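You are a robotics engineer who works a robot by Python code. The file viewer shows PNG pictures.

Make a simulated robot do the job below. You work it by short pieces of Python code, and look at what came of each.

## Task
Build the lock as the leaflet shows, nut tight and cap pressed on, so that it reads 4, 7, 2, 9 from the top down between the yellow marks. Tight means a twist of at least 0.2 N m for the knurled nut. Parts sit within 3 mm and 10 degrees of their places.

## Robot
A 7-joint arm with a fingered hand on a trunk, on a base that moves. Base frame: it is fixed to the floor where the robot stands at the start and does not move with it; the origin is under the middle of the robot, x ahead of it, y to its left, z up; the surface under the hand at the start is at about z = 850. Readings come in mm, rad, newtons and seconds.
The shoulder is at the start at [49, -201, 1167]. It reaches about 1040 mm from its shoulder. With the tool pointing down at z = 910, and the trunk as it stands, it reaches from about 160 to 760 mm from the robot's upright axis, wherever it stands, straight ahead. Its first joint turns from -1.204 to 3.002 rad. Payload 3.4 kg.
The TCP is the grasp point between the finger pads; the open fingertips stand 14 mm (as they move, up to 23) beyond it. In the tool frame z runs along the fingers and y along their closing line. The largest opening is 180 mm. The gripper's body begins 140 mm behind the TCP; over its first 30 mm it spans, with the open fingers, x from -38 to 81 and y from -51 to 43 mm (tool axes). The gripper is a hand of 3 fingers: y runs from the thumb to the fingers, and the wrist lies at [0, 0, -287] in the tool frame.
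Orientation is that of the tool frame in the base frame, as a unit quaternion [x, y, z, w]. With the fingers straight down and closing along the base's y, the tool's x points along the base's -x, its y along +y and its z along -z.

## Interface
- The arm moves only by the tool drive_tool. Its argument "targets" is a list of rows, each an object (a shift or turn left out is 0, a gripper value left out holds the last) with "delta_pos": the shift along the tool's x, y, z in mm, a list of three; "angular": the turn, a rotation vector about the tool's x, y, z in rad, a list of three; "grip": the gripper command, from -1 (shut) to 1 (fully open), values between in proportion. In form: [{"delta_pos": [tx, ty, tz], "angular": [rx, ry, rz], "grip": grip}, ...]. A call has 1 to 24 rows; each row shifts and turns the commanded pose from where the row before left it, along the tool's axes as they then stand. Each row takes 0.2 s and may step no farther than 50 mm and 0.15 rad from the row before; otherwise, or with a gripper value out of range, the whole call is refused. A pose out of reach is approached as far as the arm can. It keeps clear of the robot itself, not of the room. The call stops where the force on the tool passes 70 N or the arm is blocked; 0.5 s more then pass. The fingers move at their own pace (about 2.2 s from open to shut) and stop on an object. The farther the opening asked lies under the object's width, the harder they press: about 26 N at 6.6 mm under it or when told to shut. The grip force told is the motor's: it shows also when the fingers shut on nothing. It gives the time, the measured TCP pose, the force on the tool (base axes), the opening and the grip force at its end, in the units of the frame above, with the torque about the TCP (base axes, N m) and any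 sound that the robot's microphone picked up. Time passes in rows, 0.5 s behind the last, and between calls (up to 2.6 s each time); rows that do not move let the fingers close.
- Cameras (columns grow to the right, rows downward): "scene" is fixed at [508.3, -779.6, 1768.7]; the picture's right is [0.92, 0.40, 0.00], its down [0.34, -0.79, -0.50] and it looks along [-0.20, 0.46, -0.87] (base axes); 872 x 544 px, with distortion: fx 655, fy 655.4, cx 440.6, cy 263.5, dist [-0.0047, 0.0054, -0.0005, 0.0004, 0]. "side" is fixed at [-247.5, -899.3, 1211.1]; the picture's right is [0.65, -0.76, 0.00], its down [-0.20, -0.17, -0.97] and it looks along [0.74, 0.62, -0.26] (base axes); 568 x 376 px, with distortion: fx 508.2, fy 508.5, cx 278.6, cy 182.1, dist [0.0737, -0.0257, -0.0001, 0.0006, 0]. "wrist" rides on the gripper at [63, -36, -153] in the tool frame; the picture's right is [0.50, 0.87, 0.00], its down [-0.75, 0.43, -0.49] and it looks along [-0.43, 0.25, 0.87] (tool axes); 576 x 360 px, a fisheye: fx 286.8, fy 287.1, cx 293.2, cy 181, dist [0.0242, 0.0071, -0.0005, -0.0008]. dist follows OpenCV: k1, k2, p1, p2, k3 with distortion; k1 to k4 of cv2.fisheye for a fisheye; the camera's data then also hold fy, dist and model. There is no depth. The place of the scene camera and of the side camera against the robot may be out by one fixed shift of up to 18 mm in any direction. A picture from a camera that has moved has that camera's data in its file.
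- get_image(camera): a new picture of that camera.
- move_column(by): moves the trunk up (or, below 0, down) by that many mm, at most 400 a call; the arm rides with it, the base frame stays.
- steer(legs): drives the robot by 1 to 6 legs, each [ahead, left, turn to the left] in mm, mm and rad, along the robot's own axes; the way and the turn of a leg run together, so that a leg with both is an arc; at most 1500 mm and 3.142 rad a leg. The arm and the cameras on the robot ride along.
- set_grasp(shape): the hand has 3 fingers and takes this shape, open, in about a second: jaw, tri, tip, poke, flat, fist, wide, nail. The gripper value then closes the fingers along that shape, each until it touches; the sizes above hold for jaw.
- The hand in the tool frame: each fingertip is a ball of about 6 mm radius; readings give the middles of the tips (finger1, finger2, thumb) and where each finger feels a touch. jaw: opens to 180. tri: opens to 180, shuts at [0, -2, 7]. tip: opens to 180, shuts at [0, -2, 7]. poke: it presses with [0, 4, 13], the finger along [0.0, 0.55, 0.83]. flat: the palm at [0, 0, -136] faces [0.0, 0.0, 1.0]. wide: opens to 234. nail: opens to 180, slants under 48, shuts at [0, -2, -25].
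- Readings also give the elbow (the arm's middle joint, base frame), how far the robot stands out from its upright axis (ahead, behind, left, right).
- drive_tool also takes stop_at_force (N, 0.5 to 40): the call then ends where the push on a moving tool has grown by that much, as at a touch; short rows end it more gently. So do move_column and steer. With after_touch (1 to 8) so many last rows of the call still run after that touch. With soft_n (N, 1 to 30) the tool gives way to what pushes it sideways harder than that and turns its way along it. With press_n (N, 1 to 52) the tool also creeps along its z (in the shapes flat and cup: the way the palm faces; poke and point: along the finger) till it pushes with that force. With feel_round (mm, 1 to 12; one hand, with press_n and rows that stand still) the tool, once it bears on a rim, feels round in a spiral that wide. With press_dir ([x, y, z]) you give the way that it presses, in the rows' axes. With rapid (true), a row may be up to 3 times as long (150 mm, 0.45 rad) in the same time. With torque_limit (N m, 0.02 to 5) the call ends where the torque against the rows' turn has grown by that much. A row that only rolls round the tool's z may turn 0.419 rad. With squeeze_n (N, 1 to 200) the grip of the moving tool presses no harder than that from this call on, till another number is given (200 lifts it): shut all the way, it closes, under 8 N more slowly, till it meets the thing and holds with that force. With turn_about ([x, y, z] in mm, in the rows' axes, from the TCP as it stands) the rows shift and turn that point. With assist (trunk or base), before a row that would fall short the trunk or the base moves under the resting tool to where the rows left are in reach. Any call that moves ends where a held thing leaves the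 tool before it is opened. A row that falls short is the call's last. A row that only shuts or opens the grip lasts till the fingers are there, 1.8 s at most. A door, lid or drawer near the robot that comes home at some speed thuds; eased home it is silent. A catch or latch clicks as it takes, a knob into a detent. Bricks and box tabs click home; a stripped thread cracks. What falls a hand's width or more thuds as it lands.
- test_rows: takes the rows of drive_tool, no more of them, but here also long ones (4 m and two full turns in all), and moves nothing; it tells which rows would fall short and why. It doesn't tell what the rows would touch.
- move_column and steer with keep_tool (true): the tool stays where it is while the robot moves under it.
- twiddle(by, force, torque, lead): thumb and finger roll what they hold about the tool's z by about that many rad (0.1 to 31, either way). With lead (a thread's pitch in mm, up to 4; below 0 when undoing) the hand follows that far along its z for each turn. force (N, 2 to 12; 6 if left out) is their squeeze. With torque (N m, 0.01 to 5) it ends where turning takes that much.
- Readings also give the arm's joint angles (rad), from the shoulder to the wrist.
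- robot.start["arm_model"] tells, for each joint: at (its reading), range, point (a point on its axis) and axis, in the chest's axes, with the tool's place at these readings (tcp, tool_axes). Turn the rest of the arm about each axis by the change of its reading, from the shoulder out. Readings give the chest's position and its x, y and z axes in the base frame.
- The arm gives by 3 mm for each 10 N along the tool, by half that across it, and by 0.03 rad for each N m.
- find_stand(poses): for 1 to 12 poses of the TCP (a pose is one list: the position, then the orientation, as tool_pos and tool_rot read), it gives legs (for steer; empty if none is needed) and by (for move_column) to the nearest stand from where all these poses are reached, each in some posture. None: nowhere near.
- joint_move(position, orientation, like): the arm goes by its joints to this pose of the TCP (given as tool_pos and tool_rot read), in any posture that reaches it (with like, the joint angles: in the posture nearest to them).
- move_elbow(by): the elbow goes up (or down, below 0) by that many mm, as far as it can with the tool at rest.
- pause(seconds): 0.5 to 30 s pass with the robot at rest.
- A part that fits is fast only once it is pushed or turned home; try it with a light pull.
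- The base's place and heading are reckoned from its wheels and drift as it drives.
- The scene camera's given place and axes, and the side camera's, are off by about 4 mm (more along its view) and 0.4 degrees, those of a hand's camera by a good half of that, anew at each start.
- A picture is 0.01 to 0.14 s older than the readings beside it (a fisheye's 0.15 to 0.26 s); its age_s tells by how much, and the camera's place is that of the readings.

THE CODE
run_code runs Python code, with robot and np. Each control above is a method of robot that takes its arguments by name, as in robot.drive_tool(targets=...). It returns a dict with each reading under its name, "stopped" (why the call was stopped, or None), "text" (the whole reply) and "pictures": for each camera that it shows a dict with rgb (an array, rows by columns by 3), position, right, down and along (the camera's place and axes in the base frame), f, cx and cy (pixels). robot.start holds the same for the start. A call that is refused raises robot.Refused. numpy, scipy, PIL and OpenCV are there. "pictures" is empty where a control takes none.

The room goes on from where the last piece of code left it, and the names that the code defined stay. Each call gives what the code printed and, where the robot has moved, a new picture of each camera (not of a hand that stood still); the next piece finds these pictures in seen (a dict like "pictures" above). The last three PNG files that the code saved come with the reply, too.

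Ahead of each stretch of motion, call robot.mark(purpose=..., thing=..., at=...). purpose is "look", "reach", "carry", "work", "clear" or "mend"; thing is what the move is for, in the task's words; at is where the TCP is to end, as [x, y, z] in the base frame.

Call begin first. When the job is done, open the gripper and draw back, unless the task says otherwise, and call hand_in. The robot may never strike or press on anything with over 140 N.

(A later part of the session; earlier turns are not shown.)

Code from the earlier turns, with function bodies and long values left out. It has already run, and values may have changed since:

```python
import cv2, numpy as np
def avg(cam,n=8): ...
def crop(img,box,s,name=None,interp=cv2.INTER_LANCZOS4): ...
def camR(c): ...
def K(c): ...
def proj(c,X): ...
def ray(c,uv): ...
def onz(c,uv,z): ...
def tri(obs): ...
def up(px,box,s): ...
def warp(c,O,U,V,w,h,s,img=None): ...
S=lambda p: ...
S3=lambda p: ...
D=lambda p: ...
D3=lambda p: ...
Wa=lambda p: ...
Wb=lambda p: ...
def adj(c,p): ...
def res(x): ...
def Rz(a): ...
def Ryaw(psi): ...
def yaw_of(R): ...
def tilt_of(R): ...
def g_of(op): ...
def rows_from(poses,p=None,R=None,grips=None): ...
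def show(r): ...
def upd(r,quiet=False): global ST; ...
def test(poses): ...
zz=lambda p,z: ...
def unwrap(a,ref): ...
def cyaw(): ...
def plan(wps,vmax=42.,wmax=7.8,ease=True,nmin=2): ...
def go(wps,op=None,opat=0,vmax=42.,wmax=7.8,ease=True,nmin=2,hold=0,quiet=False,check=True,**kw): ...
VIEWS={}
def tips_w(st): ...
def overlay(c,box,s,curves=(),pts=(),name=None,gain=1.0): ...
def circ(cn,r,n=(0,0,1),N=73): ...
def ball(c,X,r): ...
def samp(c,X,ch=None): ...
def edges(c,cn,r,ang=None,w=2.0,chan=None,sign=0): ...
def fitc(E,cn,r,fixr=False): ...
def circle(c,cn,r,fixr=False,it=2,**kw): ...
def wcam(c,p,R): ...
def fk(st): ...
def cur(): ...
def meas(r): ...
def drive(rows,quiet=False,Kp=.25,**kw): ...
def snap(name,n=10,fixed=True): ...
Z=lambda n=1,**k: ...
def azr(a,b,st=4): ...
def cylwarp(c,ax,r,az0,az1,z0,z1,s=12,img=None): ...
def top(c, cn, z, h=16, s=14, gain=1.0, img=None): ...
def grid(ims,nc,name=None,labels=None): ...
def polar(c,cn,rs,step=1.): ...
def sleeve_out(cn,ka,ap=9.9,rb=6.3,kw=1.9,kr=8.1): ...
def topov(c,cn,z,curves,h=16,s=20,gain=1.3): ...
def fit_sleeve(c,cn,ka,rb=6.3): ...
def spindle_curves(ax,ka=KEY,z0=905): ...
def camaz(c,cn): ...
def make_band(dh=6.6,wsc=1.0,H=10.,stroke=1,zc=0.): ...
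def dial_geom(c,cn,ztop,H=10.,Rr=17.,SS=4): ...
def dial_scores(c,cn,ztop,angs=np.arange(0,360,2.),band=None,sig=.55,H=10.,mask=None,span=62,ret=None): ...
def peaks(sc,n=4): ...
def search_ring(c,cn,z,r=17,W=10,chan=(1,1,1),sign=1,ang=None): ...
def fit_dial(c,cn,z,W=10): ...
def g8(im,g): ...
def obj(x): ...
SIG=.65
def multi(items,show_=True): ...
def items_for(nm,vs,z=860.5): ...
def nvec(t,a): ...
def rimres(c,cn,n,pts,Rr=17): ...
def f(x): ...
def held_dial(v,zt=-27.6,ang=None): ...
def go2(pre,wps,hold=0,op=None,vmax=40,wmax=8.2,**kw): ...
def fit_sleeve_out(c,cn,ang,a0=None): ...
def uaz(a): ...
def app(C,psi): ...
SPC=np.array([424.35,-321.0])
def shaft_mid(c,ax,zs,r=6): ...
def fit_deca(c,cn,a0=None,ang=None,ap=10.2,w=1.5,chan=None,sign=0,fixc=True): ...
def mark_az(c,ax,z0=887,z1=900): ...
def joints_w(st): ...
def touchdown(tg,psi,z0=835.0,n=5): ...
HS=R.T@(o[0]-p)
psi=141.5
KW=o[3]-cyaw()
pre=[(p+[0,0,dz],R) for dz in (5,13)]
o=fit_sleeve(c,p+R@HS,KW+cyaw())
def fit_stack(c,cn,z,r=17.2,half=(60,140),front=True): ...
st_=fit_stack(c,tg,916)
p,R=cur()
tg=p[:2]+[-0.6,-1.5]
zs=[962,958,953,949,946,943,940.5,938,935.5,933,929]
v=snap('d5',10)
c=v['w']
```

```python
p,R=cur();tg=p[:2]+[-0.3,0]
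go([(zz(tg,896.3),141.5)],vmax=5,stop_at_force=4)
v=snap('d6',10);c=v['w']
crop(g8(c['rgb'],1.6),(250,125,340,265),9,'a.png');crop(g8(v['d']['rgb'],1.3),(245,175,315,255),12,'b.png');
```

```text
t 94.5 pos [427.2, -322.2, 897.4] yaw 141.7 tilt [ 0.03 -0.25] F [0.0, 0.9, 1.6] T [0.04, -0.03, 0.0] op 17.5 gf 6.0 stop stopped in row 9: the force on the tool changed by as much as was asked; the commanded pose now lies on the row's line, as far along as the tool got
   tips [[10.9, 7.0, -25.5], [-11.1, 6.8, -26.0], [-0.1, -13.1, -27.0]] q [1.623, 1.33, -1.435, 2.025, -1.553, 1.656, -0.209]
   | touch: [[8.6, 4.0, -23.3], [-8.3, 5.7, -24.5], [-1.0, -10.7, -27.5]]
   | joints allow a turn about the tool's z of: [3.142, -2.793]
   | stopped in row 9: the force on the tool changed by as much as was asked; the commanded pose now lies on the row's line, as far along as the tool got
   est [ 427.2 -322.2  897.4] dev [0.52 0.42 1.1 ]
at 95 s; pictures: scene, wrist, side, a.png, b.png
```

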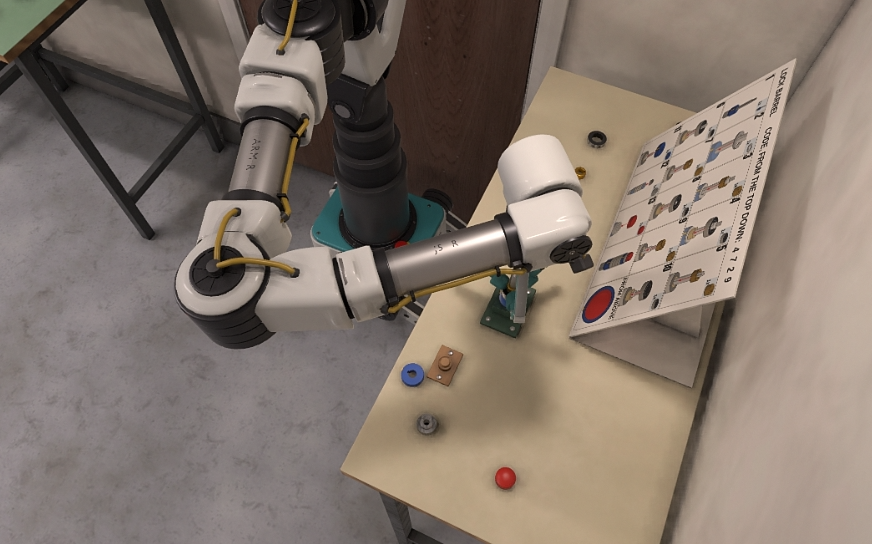

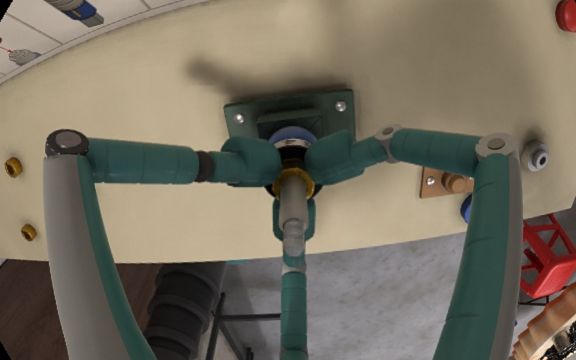

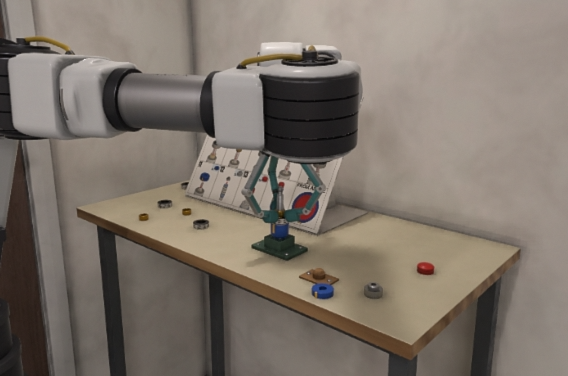

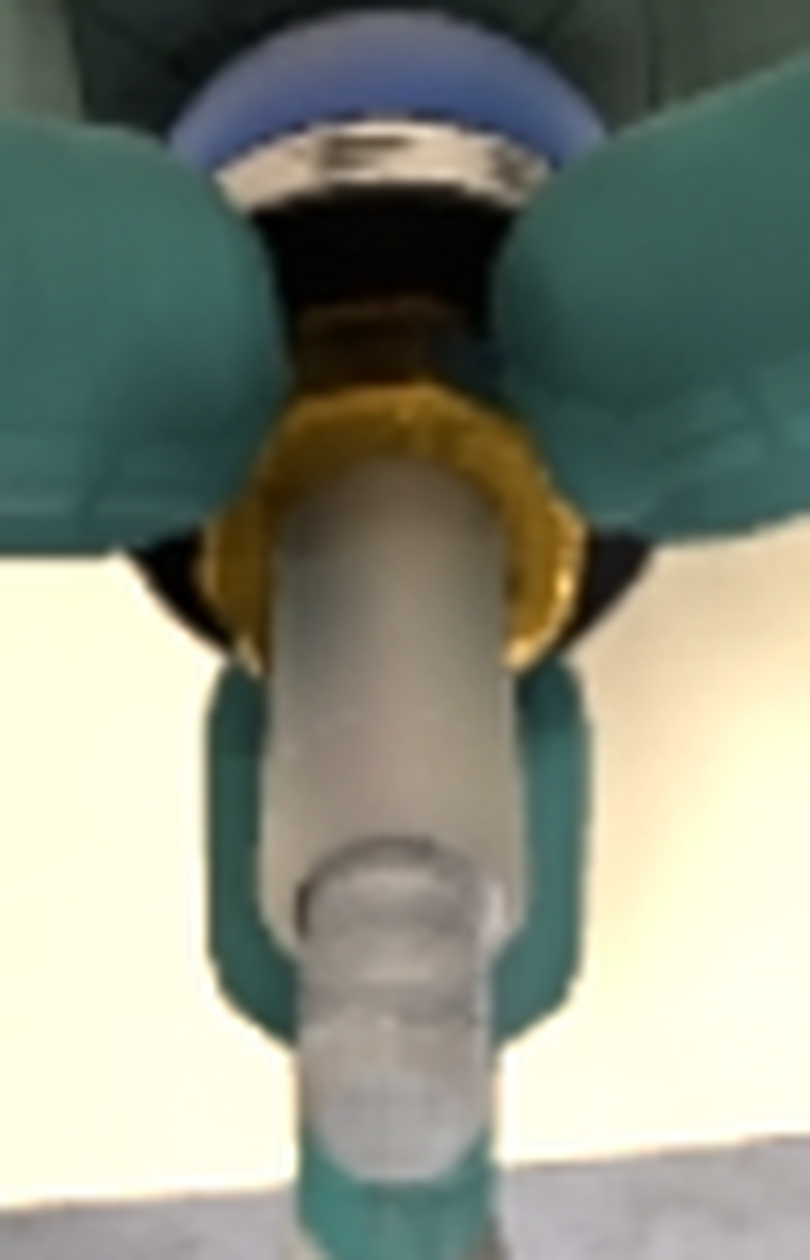

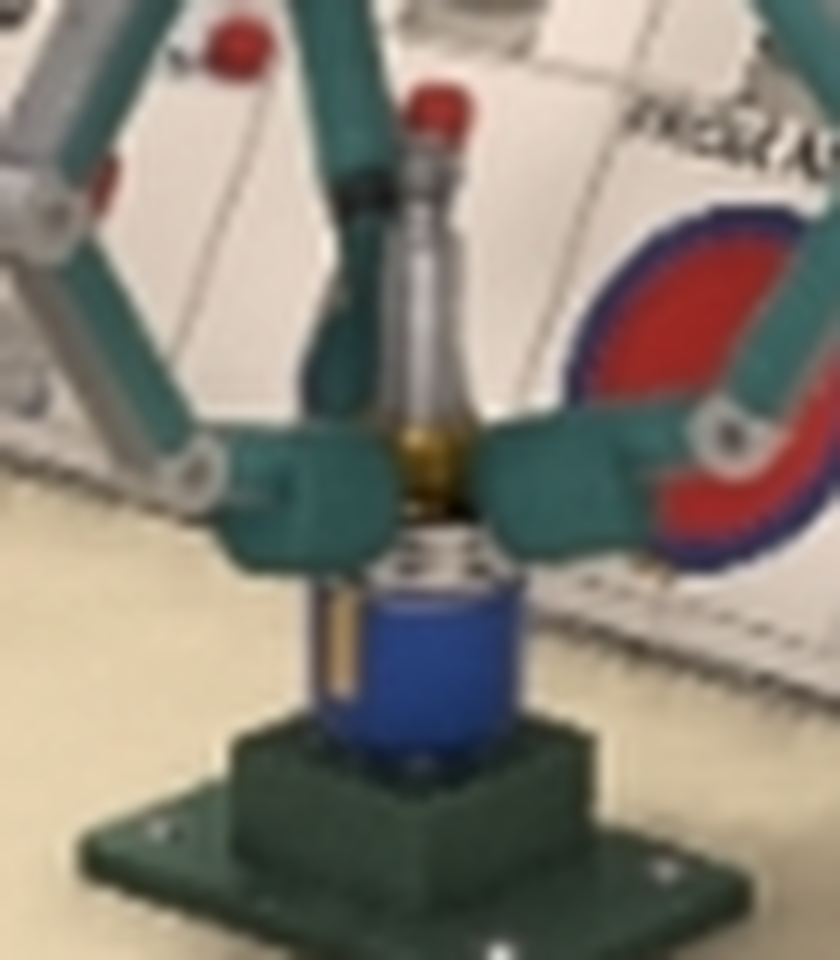

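```python
robot.mark(purpose='clear',thing='brass sleeve',at=[426,-321,965])
p,R=cur()
drive(Z(1,grip=g_of(30)),quiet=True)
robot.mark(purpose='reach',thing='dial for the 2',at=[417,-114,831])
go([(zz(p,930),138),((426.5,-318,968),124),((422,-260,968),100),((418,-150,915),70),((416.6,-114.5,868),60)],op=45,hold=2)
v=snap('e1',16);c=v['w'];p,R=v['est']
o=fit_dial(c,p,859.3,7);print(o,R.T@(o[0]-p),fit_deca(c,o[0]),peaks(dial_scores(c,o[0],o[0][2],sig=SIG,H=9.6)))
crop(g8(v['d']['rgb'],1.3),(250,190,310,255),14,'b.png');crop(g8(c['rgb'],1.5),(0,0,576,360),2.5,'a.png');
```

```text
t 99.3 pos [414.1, -116.0, 867.3] yaw 60.0 tilt [-0.24 -0.27] F [0.1, -0.4, 0.2] T [0.0, -0.01, 0.02] op 44.6 gf 0.0 stop None
   tips [[24.7, 14.4, -23.8], [-24.7, 13.6, -24.8], [0.7, -29.7, -25.0]] q [1.59, 0.812, -1.513, 2.072, -1.616, 1.606, 1.78]
   | mean force: [0.51, 0.43, -0.35]
   | joints allow a turn about the tool's z of: [1.222, -4.712]
   est [ 415.98 -114.88  867.82] dev [-2.5 -1.5 -0.7]
(array([ 414.61, -114.26,  859.3 ]), np.float64(17.243277159001174), np.float64(0.09910026431214547)) [0.14 1.49 8.53] (np.float64(1.7), array([10.57, -0.03,  0.34]), np.float64(0.209)) [(180.0, 0.69), (216.0, 0.67), (144.0, 0.67), (36.0, 0.64)]
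at 99 s; pictures: scene, wrist, side, b.png, a.png
```

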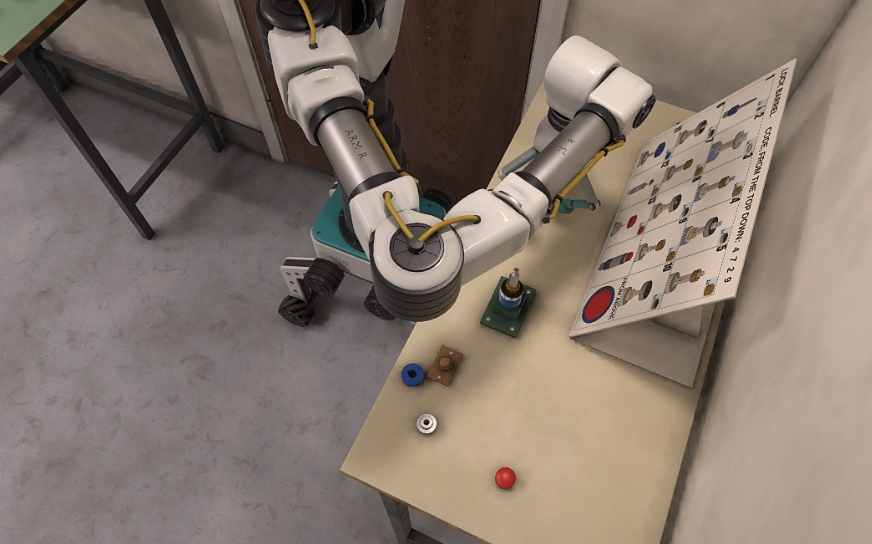

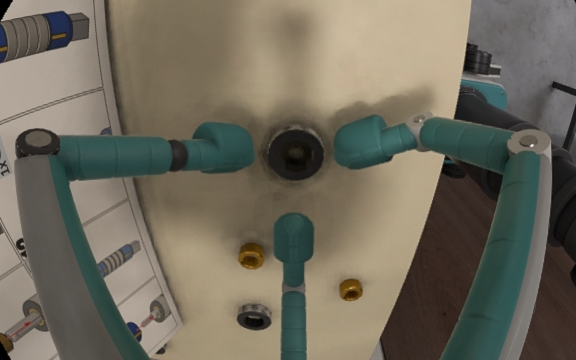

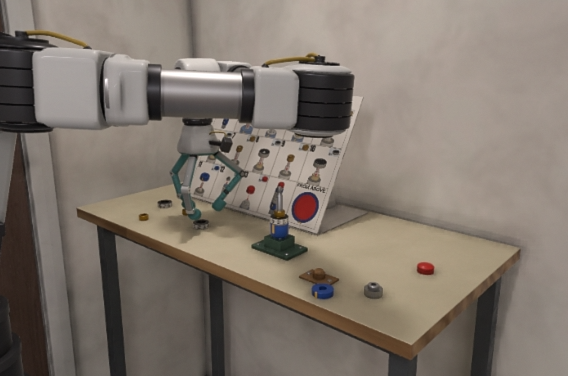

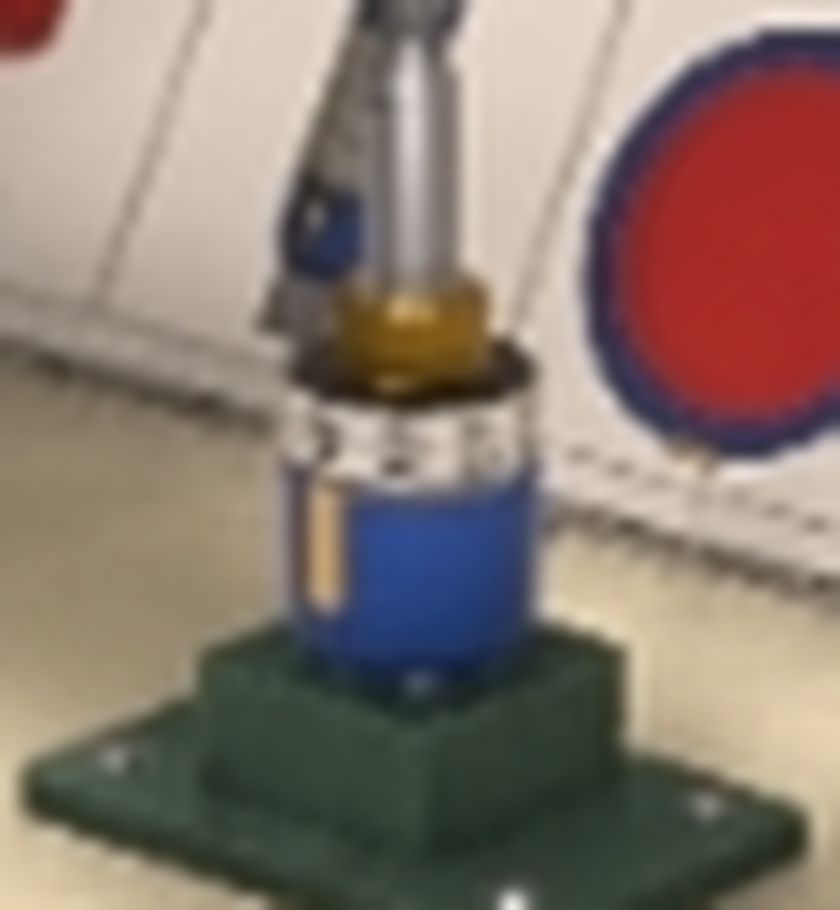

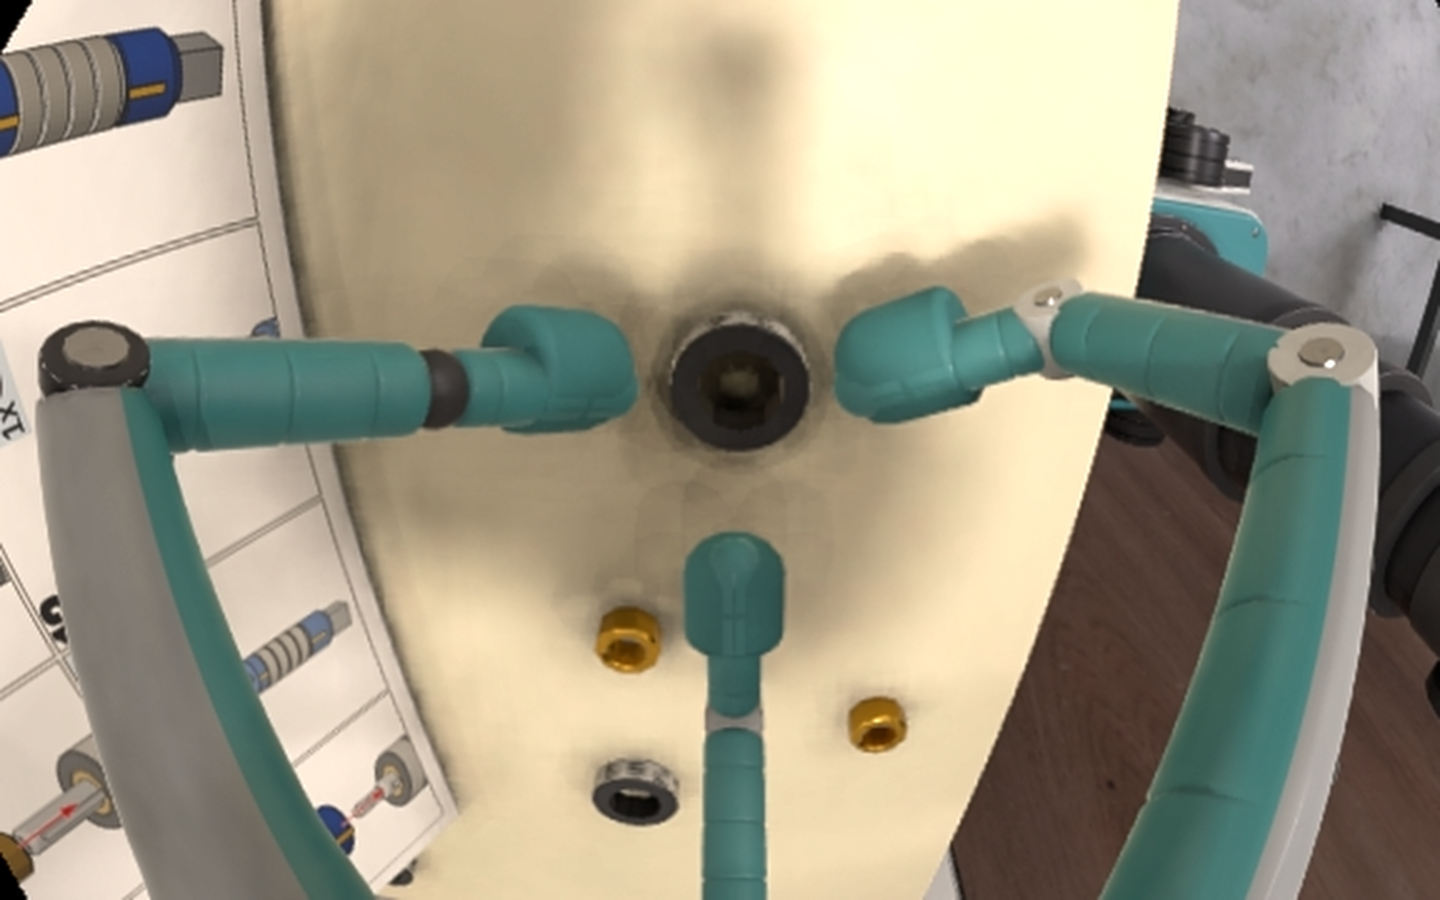

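```python
touchdown((414.8,-114.3),60,834.3)
v=snap('e2',16);c=v['w'];p,R=v['est']
o=fit_dial(c,p,p[2]+27.8,5);print(o,R.T@(o[0]-p),fit_deca(c,o[0],ap=10.5),peaks(dial_scores(c,o[0],o[0][2],sig=SIG,H=9.6)))
crop(g8(c['rgb'],1.8),(235,125,355,235),9,'a.png')
o3=fit_dial(c,(452,58),859);print('d3',o3,peaks(dial_scores(c,o3[0],859,sig=SIG,H=9.6)))
c1=VIEWS['e1']['w'];o31=fit_dial(c1,(452,58),859);print('d3',o31,peaks(dial_scores(c1,o31[0],859,sig=SIG,H=9.6)))
grid([g8(cylwarp(k,o_[0],17,170,350,847,861,18),1.7) for k,o_ in((c,o3),(c1,o31))],1,'b.png');
```

```text
t 101.9 pos [414.3, -114.2, 832.3] yaw 60.0 tilt [-0.14 -0.21] F [0.9, -0.8, 4.3] T [0.0, -0.09, -0.01] op 45.4 gf 0.0 stop None
   tips [[24.7, 14.4, -23.8], [-24.7, 13.6, -24.8], [0.7, -29.7, -25.0]] q [1.532, 0.808, -1.543, 2.065, -1.688, 1.56, 1.778]
   | mean force: [0.48, -0.41, 1.55]
   | touch: [-, -, [-0.8, -29.3, -18.4]]
   | joints allow a turn about the tool's z of: [1.222, -4.712]
   est [ 414.3 -114.2  832.3] dev [-0.2   0.42 -2.12]
(array([ 413.41, -114.16,  860.1 ]), np.float64(17.34860727544331), np.float64(0.10420677599501893)) [  0.46   0.82 -27.8 ] (np.float64(1.0), array([10.53,  0.  ,  0.58]), np.float64(0.113)) [(178.0, 0.62), (142.0, 0.62), (216.0, 0.57), (72.0, 0.53)]
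Traceback (most recent call last):
  File "code64", line 6, in <module>
    o3=fit_dial(c,(452,58),859);print('d3',o3,peaks(dial_scores(c,o3[0],859,sig=SIG,H=9.6)))
                                              ~~~~~^^^^^^^^^^^^^^^^^^^^^^^^^^^^^^^^^^^^^^^^
  File "code32", line 48, in peaks
    pk=[i for i in range(len(sc)) if sc[i]>=sc[i-1] and sc[i]>=sc[(i+1)%len(sc)]]
                         ~~~^^^^
TypeError: object of type 'NoneType' has no len()
at 102 s; pictures: scene, wrist, side, a.png
```

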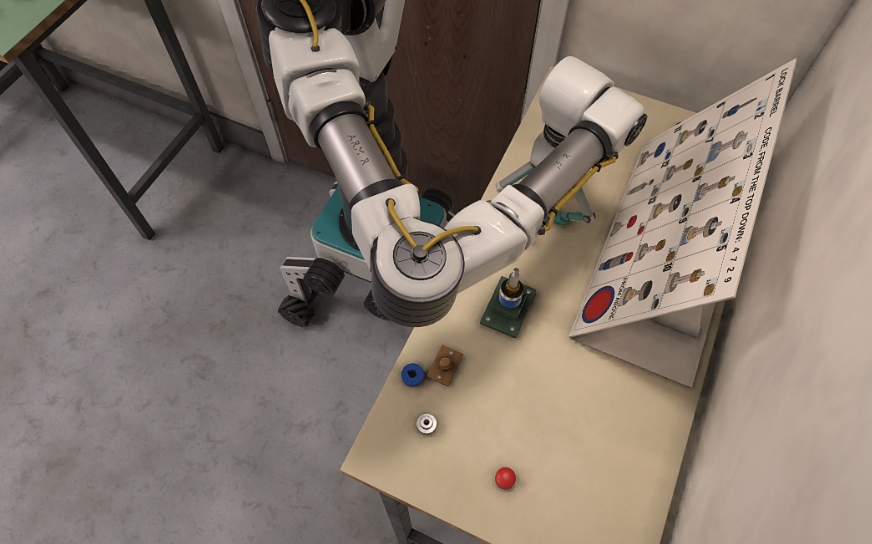

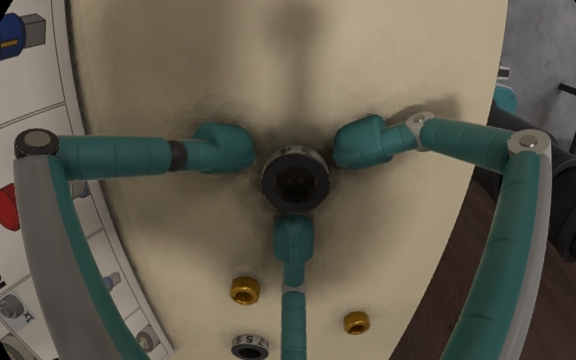

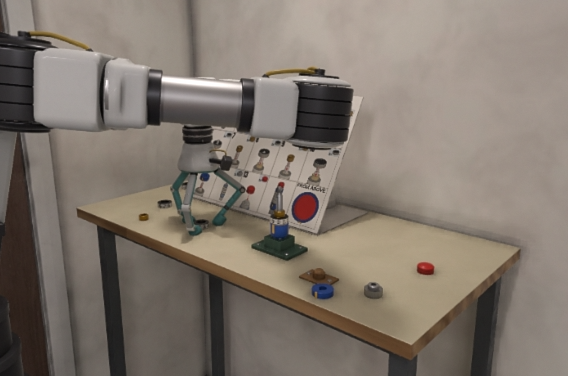

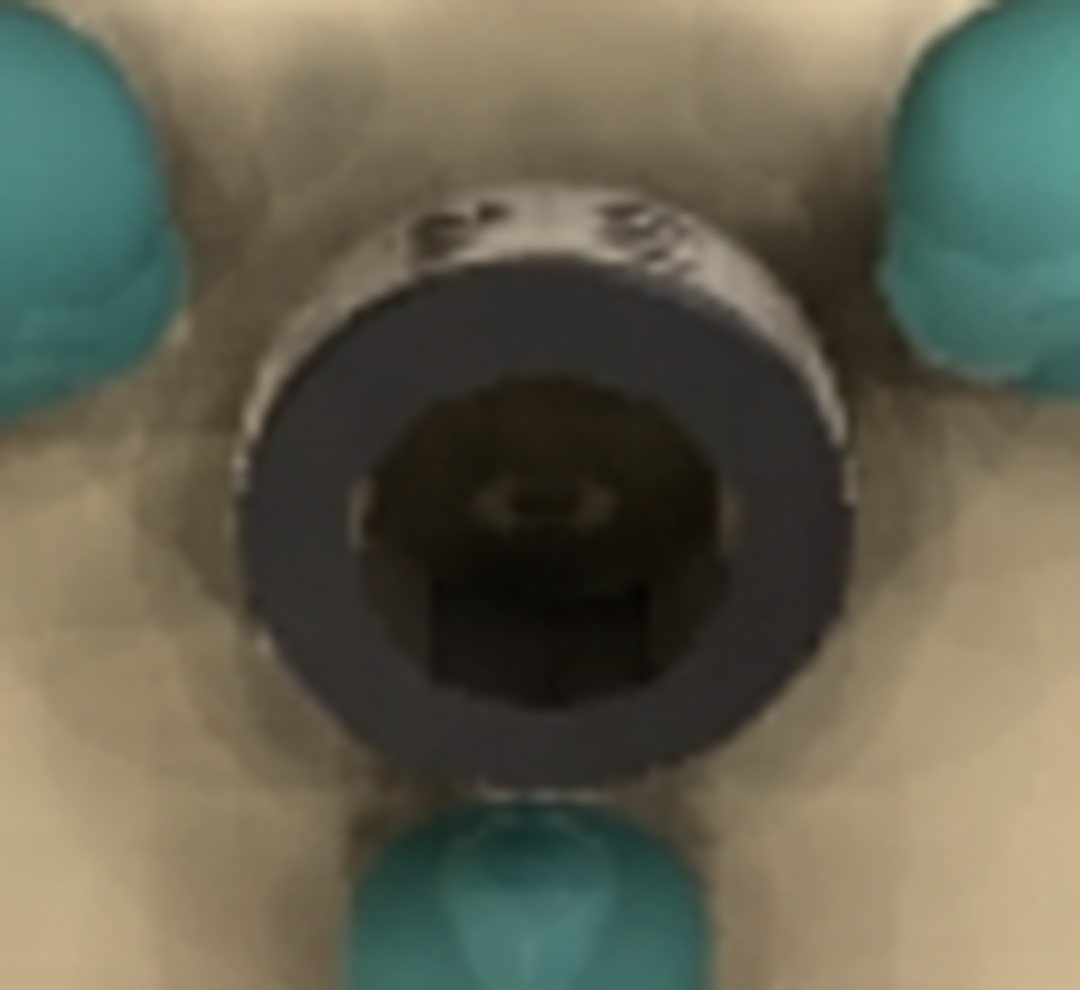

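```python
r=drive(Z(3,grip=-1),press_n=3,squeeze_n=5)
v=snap('e3',16);c=v['w'];h=held_dial(v,-28);print(h,cyaw())
crop(g8(c['rgb'],1.8),(235,125,355,235),8,'a.png')
c2=VIEWS['e2']['w'];c1=VIEWS['e1']['w'];o31=fit_dial(c1,(452,58),859);print('d3',o31,peaks(dial_scores(c1,o31[0],859,sig=SIG,H=9.6)))
grid([crop(g8(c2['rgb'],1.8),(225,325,280,360),14)[::-1,::-1],g8(cylwarp(c1,o31[0],17,170,350,847,861,16),1.7),crop(g8(VIEWS['c7']['w']['rgb'],1.8),(315,255,380,305),12)[::-1,::-1]],1,'b.png');
```

```text
t 103.0 pos [414.3, -114.5, 831.9] yaw 60.3 tilt [-0.26 -0.02] F [0.9, -0.3, 1.7] T [0.03, -0.01, -0.01] op 30.6 gf 5.7 stop None
   tips [[18.1, 9.1, -24.8], [-19.0, 11.3, -25.0], [0.5, -20.4, -25.7]] q [1.531, 0.81, -1.543, 2.065, -1.688, 1.56, 1.775]
   | mean force: [0.74, -0.68, 3.46]
   | touch: [[14.0, 8.9, -25.1], [-14.6, 8.9, -25.1], [-1.8, -17.5, -23.8]]
   | joints allow a turn about the tool's z of: [1.222, -4.712]
   est [ 414.3 -114.5  831.9] dev [ 0.  -0.3 -0.4]
((array([ 413.98, -115.  ,  859.9 ]), np.float64(17.239480835077508), np.float64(0.10205594511046279)), array([  0.65,   0.07, -28.  ]), (np.float64(0.4), array([10.45,  0.08,  0.59]), np.float64(0.096))) 60.06477764021682
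d3 (array([455.88,  64.67, 859.  ]), np.float64(17.517792304083045), np.float64(0.15742179423724423)) [(338.0, 0.77), (156.0, 0.72), (120.0, 0.71), (302.0, 0.69)]
at 103 s; pictures: scene, wrist, side, a.png, b.png
```

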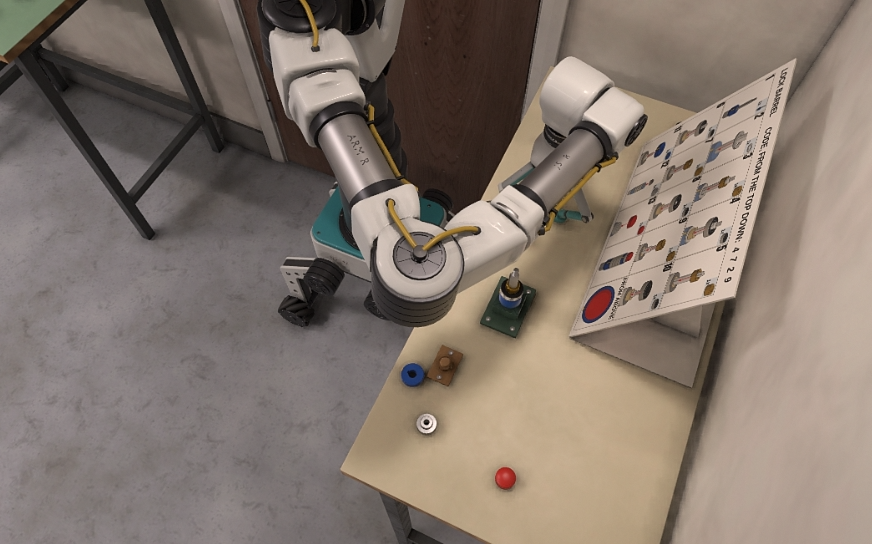

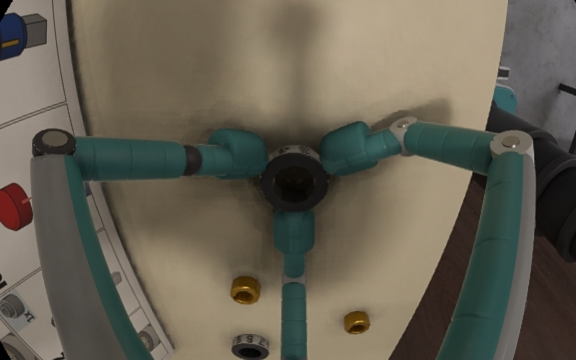

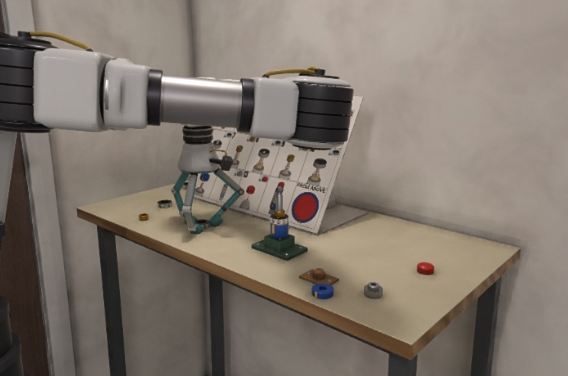

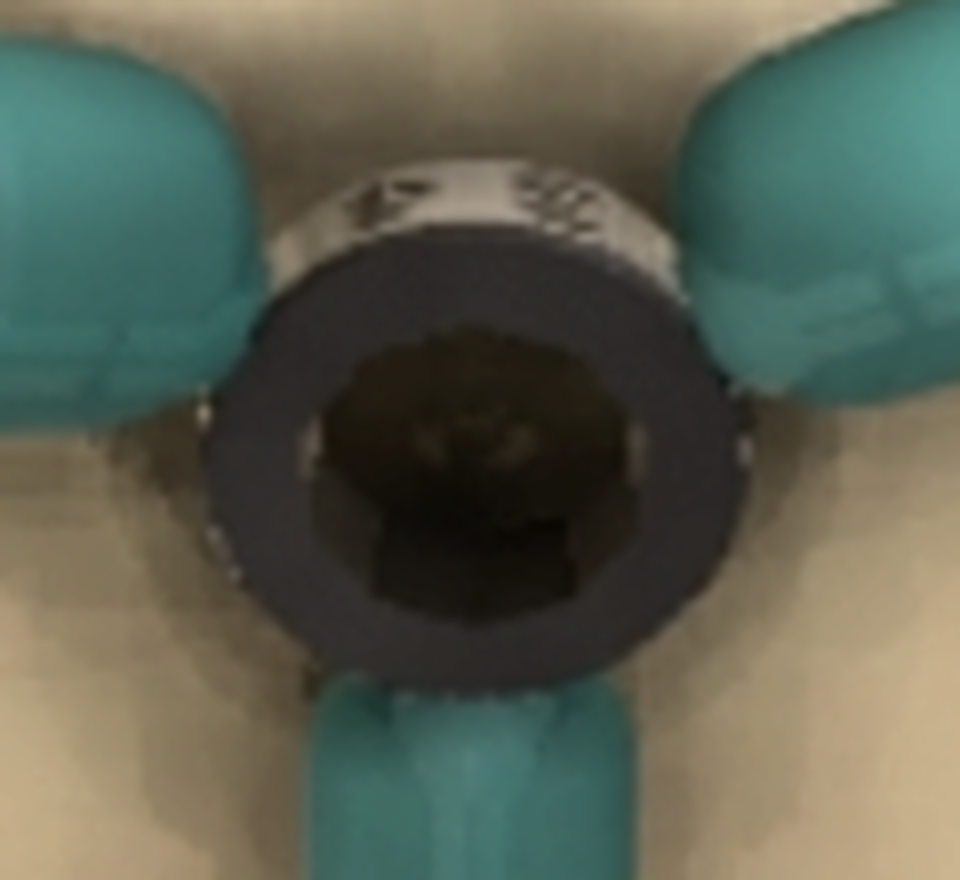

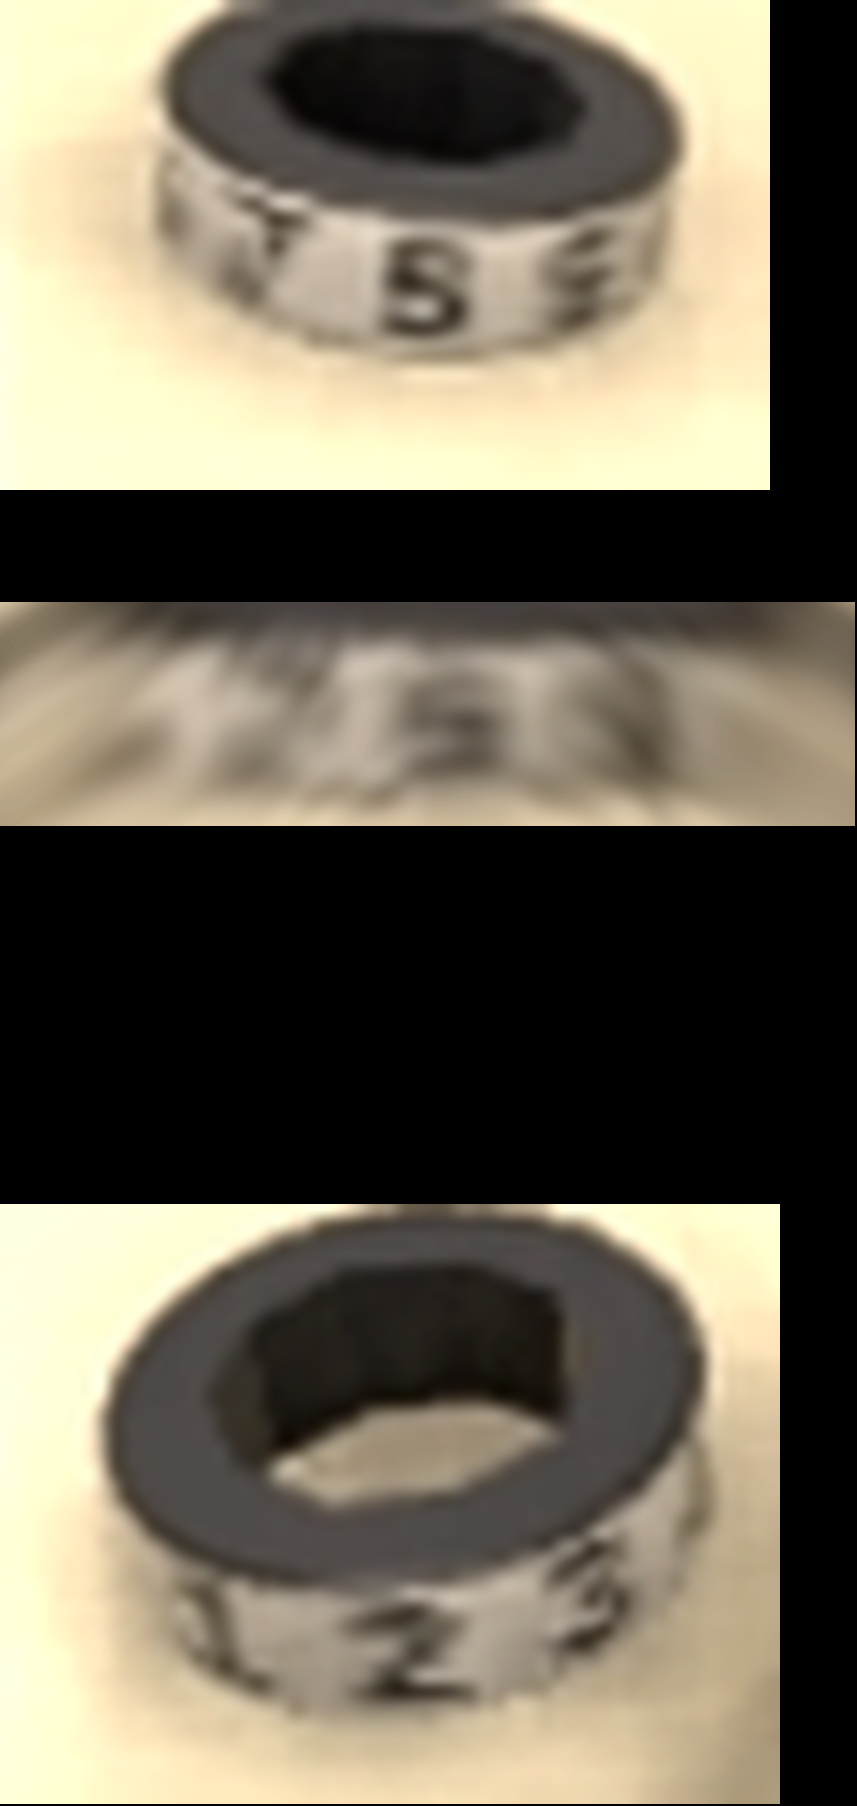

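```python
robot.mark(purpose='carry',thing='dial for the 2',at=[423,-323,897])
HS=h[1].copy();psi=21.5
p,R=cur();tg=app(SPC,psi)-(Ryaw(psi)@HS)[:2]
pre=[(p+[0,0,dz],R) for dz in (5,13)]
go2(pre,[((416,-140,890),54),((420,-240,962),35),((422.5,-305,973),24),(zz(tg,966),psi)],hold=2)
v=snap('e4',16);c=v['w'];p,R=v['est'];h=held_dial(v,-28);print(h)
st_=fit_stack(c,tg,916,half=(60,120));print(st_)
cz=camaz(c,tg);so=circle(c,zz(st_[0],925.8),10.3,ang=cz+np.r_[np.arange(-110,-60,3),np.arange(60,110,3)],chan=[-1,0,1.],sign=1,w=1.5,it=3);print(so)
overlay(c,(255,90,335,215),11,spindle_curves(st_[0],z0=904.7)[1:]+[circ(st_[0],st_[1])]+sleeve_out(zz(st_[0],925.8),177.8)[:1],name='a.png',gain=1.7);
```

```text
t 106.1 pos [421.5, -323.0, 964.8] yaw 21.3 tilt [0.11 0.02] F [-0.5, 0.2, -0.3] T [0.0, -0.01, -0.05] op 30.6 gf 5.1 stop None
   tips [[18.1, 9.1, -24.8], [-19.0, 11.3, -25.0], [0.5, -20.4, -25.7]] q [1.721, 1.316, -1.388, 2.002, -1.466, 1.78, 1.895]
   | mean force: [0.1, -0.15, -0.06]
   | touch: [[14.5, 7.8, -25.3], [-15.9, 7.3, -25.0], [-0.8, -17.3, -25.9]]
   | joints allow a turn about the tool's z of: [1.047, -4.887]
   est [ 422.99 -322.78  965.7 ] dev [-1.99 -0.3  -1.2 ]
((array([ 423.14, -322.73,  993.7 ]), np.float64(17.345545769697566), np.float64(0.09722898154986126)), array([ -0.17,  -0.01, -28.  ]), (np.float64(33.1), array([10.67,  0.14,  0.41]), np.float64(0.101)))
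(array([ 423.92, -321.05,  916.  ]), np.float64(17.135153879344884), np.float64(0.14412053259101043))
(array([ 424.19, -321.07,  925.8 ]), np.float64(10.733570030865723), np.float64(0.12433981007916017))
at 106 s; pictures: scene, wrist, side, a.png
```

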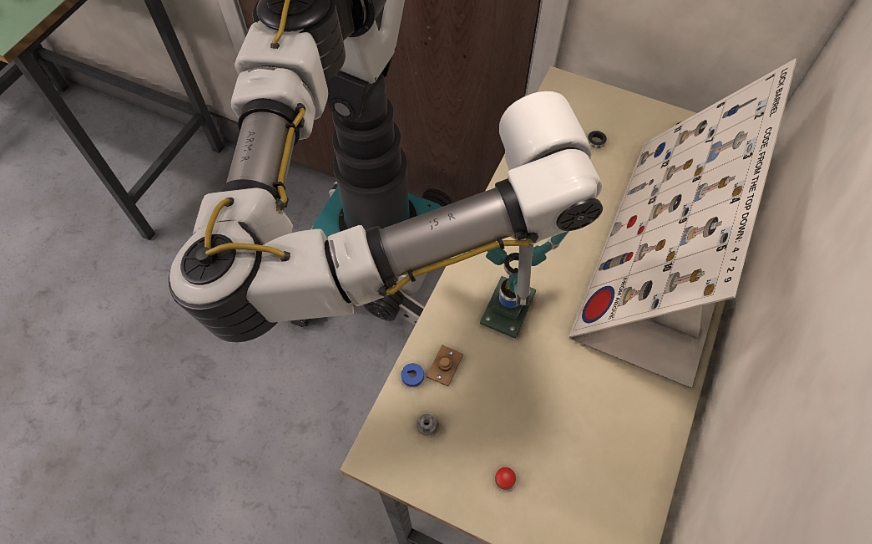

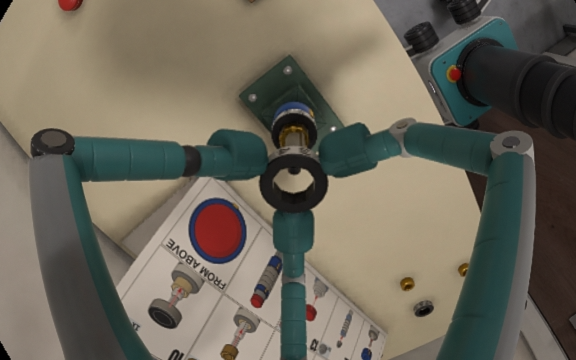

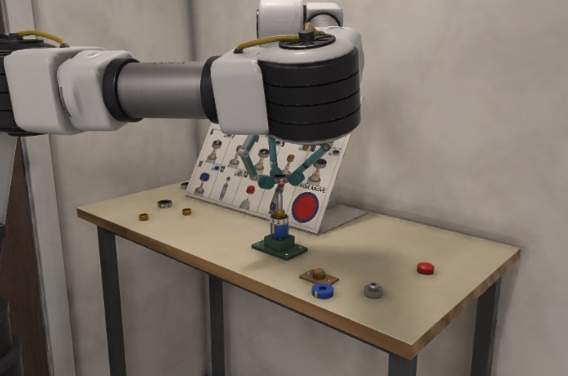

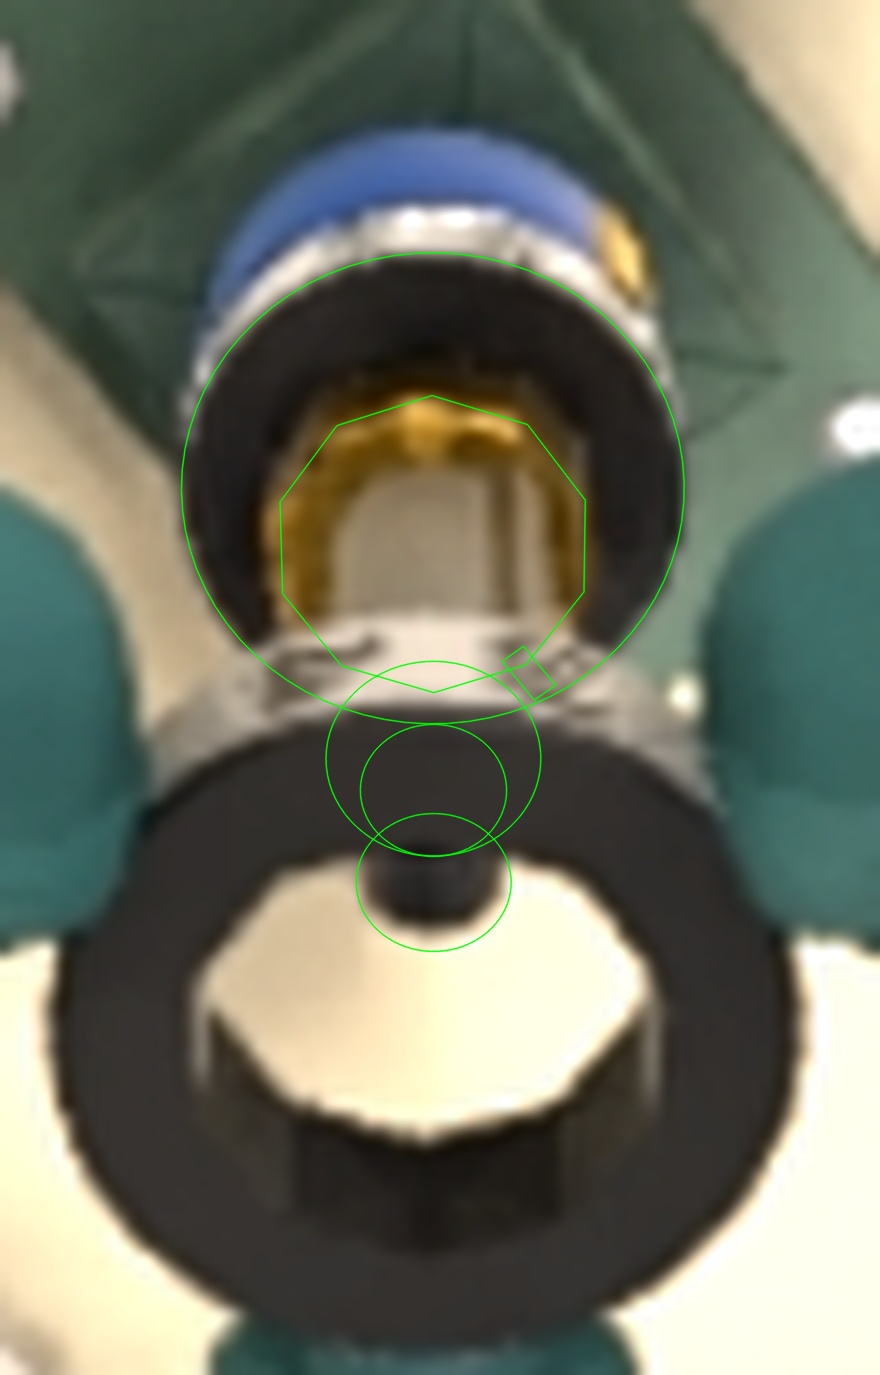

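```python
p,R=cur();tg=p[:2]+[0.7,1.5]
go([(zz(tg,958),21.7),(zz(tg,910.5),21.7)],vmax=16,hold=1)
def dial_check(name,zs):
    v=snap(name,16);c=v['w'];p,R=v['est'];h=held_dial(v,-28);dc_=h[0][0];print(h)
    cz=camaz(c,dc_)
    low=circle(c,zz(dc_,zs-10),17.15,ang=cz+np.arange(-36,37,3),chan=[1,1,1],sign=1,w=1.6,it=3,fixr=True)
    sm=shaft_mid(c,dc_[:2],np.arange(dc_[2]-6,dc_[2]+12,3))
    print('lower dial front edge',low,'radial offset (toward camera) %.2f'%((low[0][:2]-dc_[:2])@uaz(cz)));print(sm)
    overlay(c,(250,118,340,258),9,spindle_curves(dc_[:2],z0=904.7)[1:4]+sleeve_out(zz(dc_,zs),177.8)[:1]+[circ(dc_,17.4),circ(zz(dc_,zs-10),17.15)],name='a.png',gain=1.8)
    crop(g8(v['d']['rgb'],1.3),(245,175,315,255),12,'b.png')
    return h
h=dial_check('e5',926)
```

```text
t 107.7 pos [423.0, -320.7, 910.1] yaw 21.3 tilt [0.11 0.02] F [0.0, 1.1, -1.1] T [-0.01, 0.0, -0.01] op 30.6 gf 5.0 stop None
   tips [[18.1, 9.1, -24.8], [-19.0, 11.3, -25.0], [0.5, -20.4, -25.7]] q [1.621, 1.333, -1.426, 2.028, -1.543, 1.669, 1.894]
   | touch: [[14.0, 8.6, -24.9], [-15.4, 7.4, -24.8], [-1.0, -17.2, -26.5]]
   | joints allow a turn about the tool's z of: [1.047, -4.887]
   est [ 423.52 -321.13  910.4 ] dev [-0.69  0.58 -0.4 ]
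((array([ 423.67, -321.09,  938.4 ]), np.float64(17.345751794820877), np.float64(0.08592568152262459)), array([ -0.17,  -0.02, -28.  ]), (np.float64(30.7), array([10.28, -0.23,  0.41]), np.float64(0.251)))
lower dial front edge (array([ 424.69, -320.77,  916.  ]), 17.15, np.float64(0.06011478177687124)) radial offset (toward camera) -0.89
([(np.float64(932.399996501788), np.float64(0.28), np.float64(6.83)), (np.float64(935.399996501788), np.float64(0.1), np.float64(6.8)), (np.float64(938.399996501788), np.float64(-0.3), np.float64(7.15)), (np.float64(941.399996501788), np.float64(0.05), np.float64(6.7)), (np.float64(944.399996501788), np.float64(0.25), np.float64(6.85)), (np.float64(947.399996501788), np.float64(0.25), np.float64(6.7))], array([ 0.78, -0.62,  0.  ]))
at 108 s; pictures: scene, wrist, side, a.png, b.png
```

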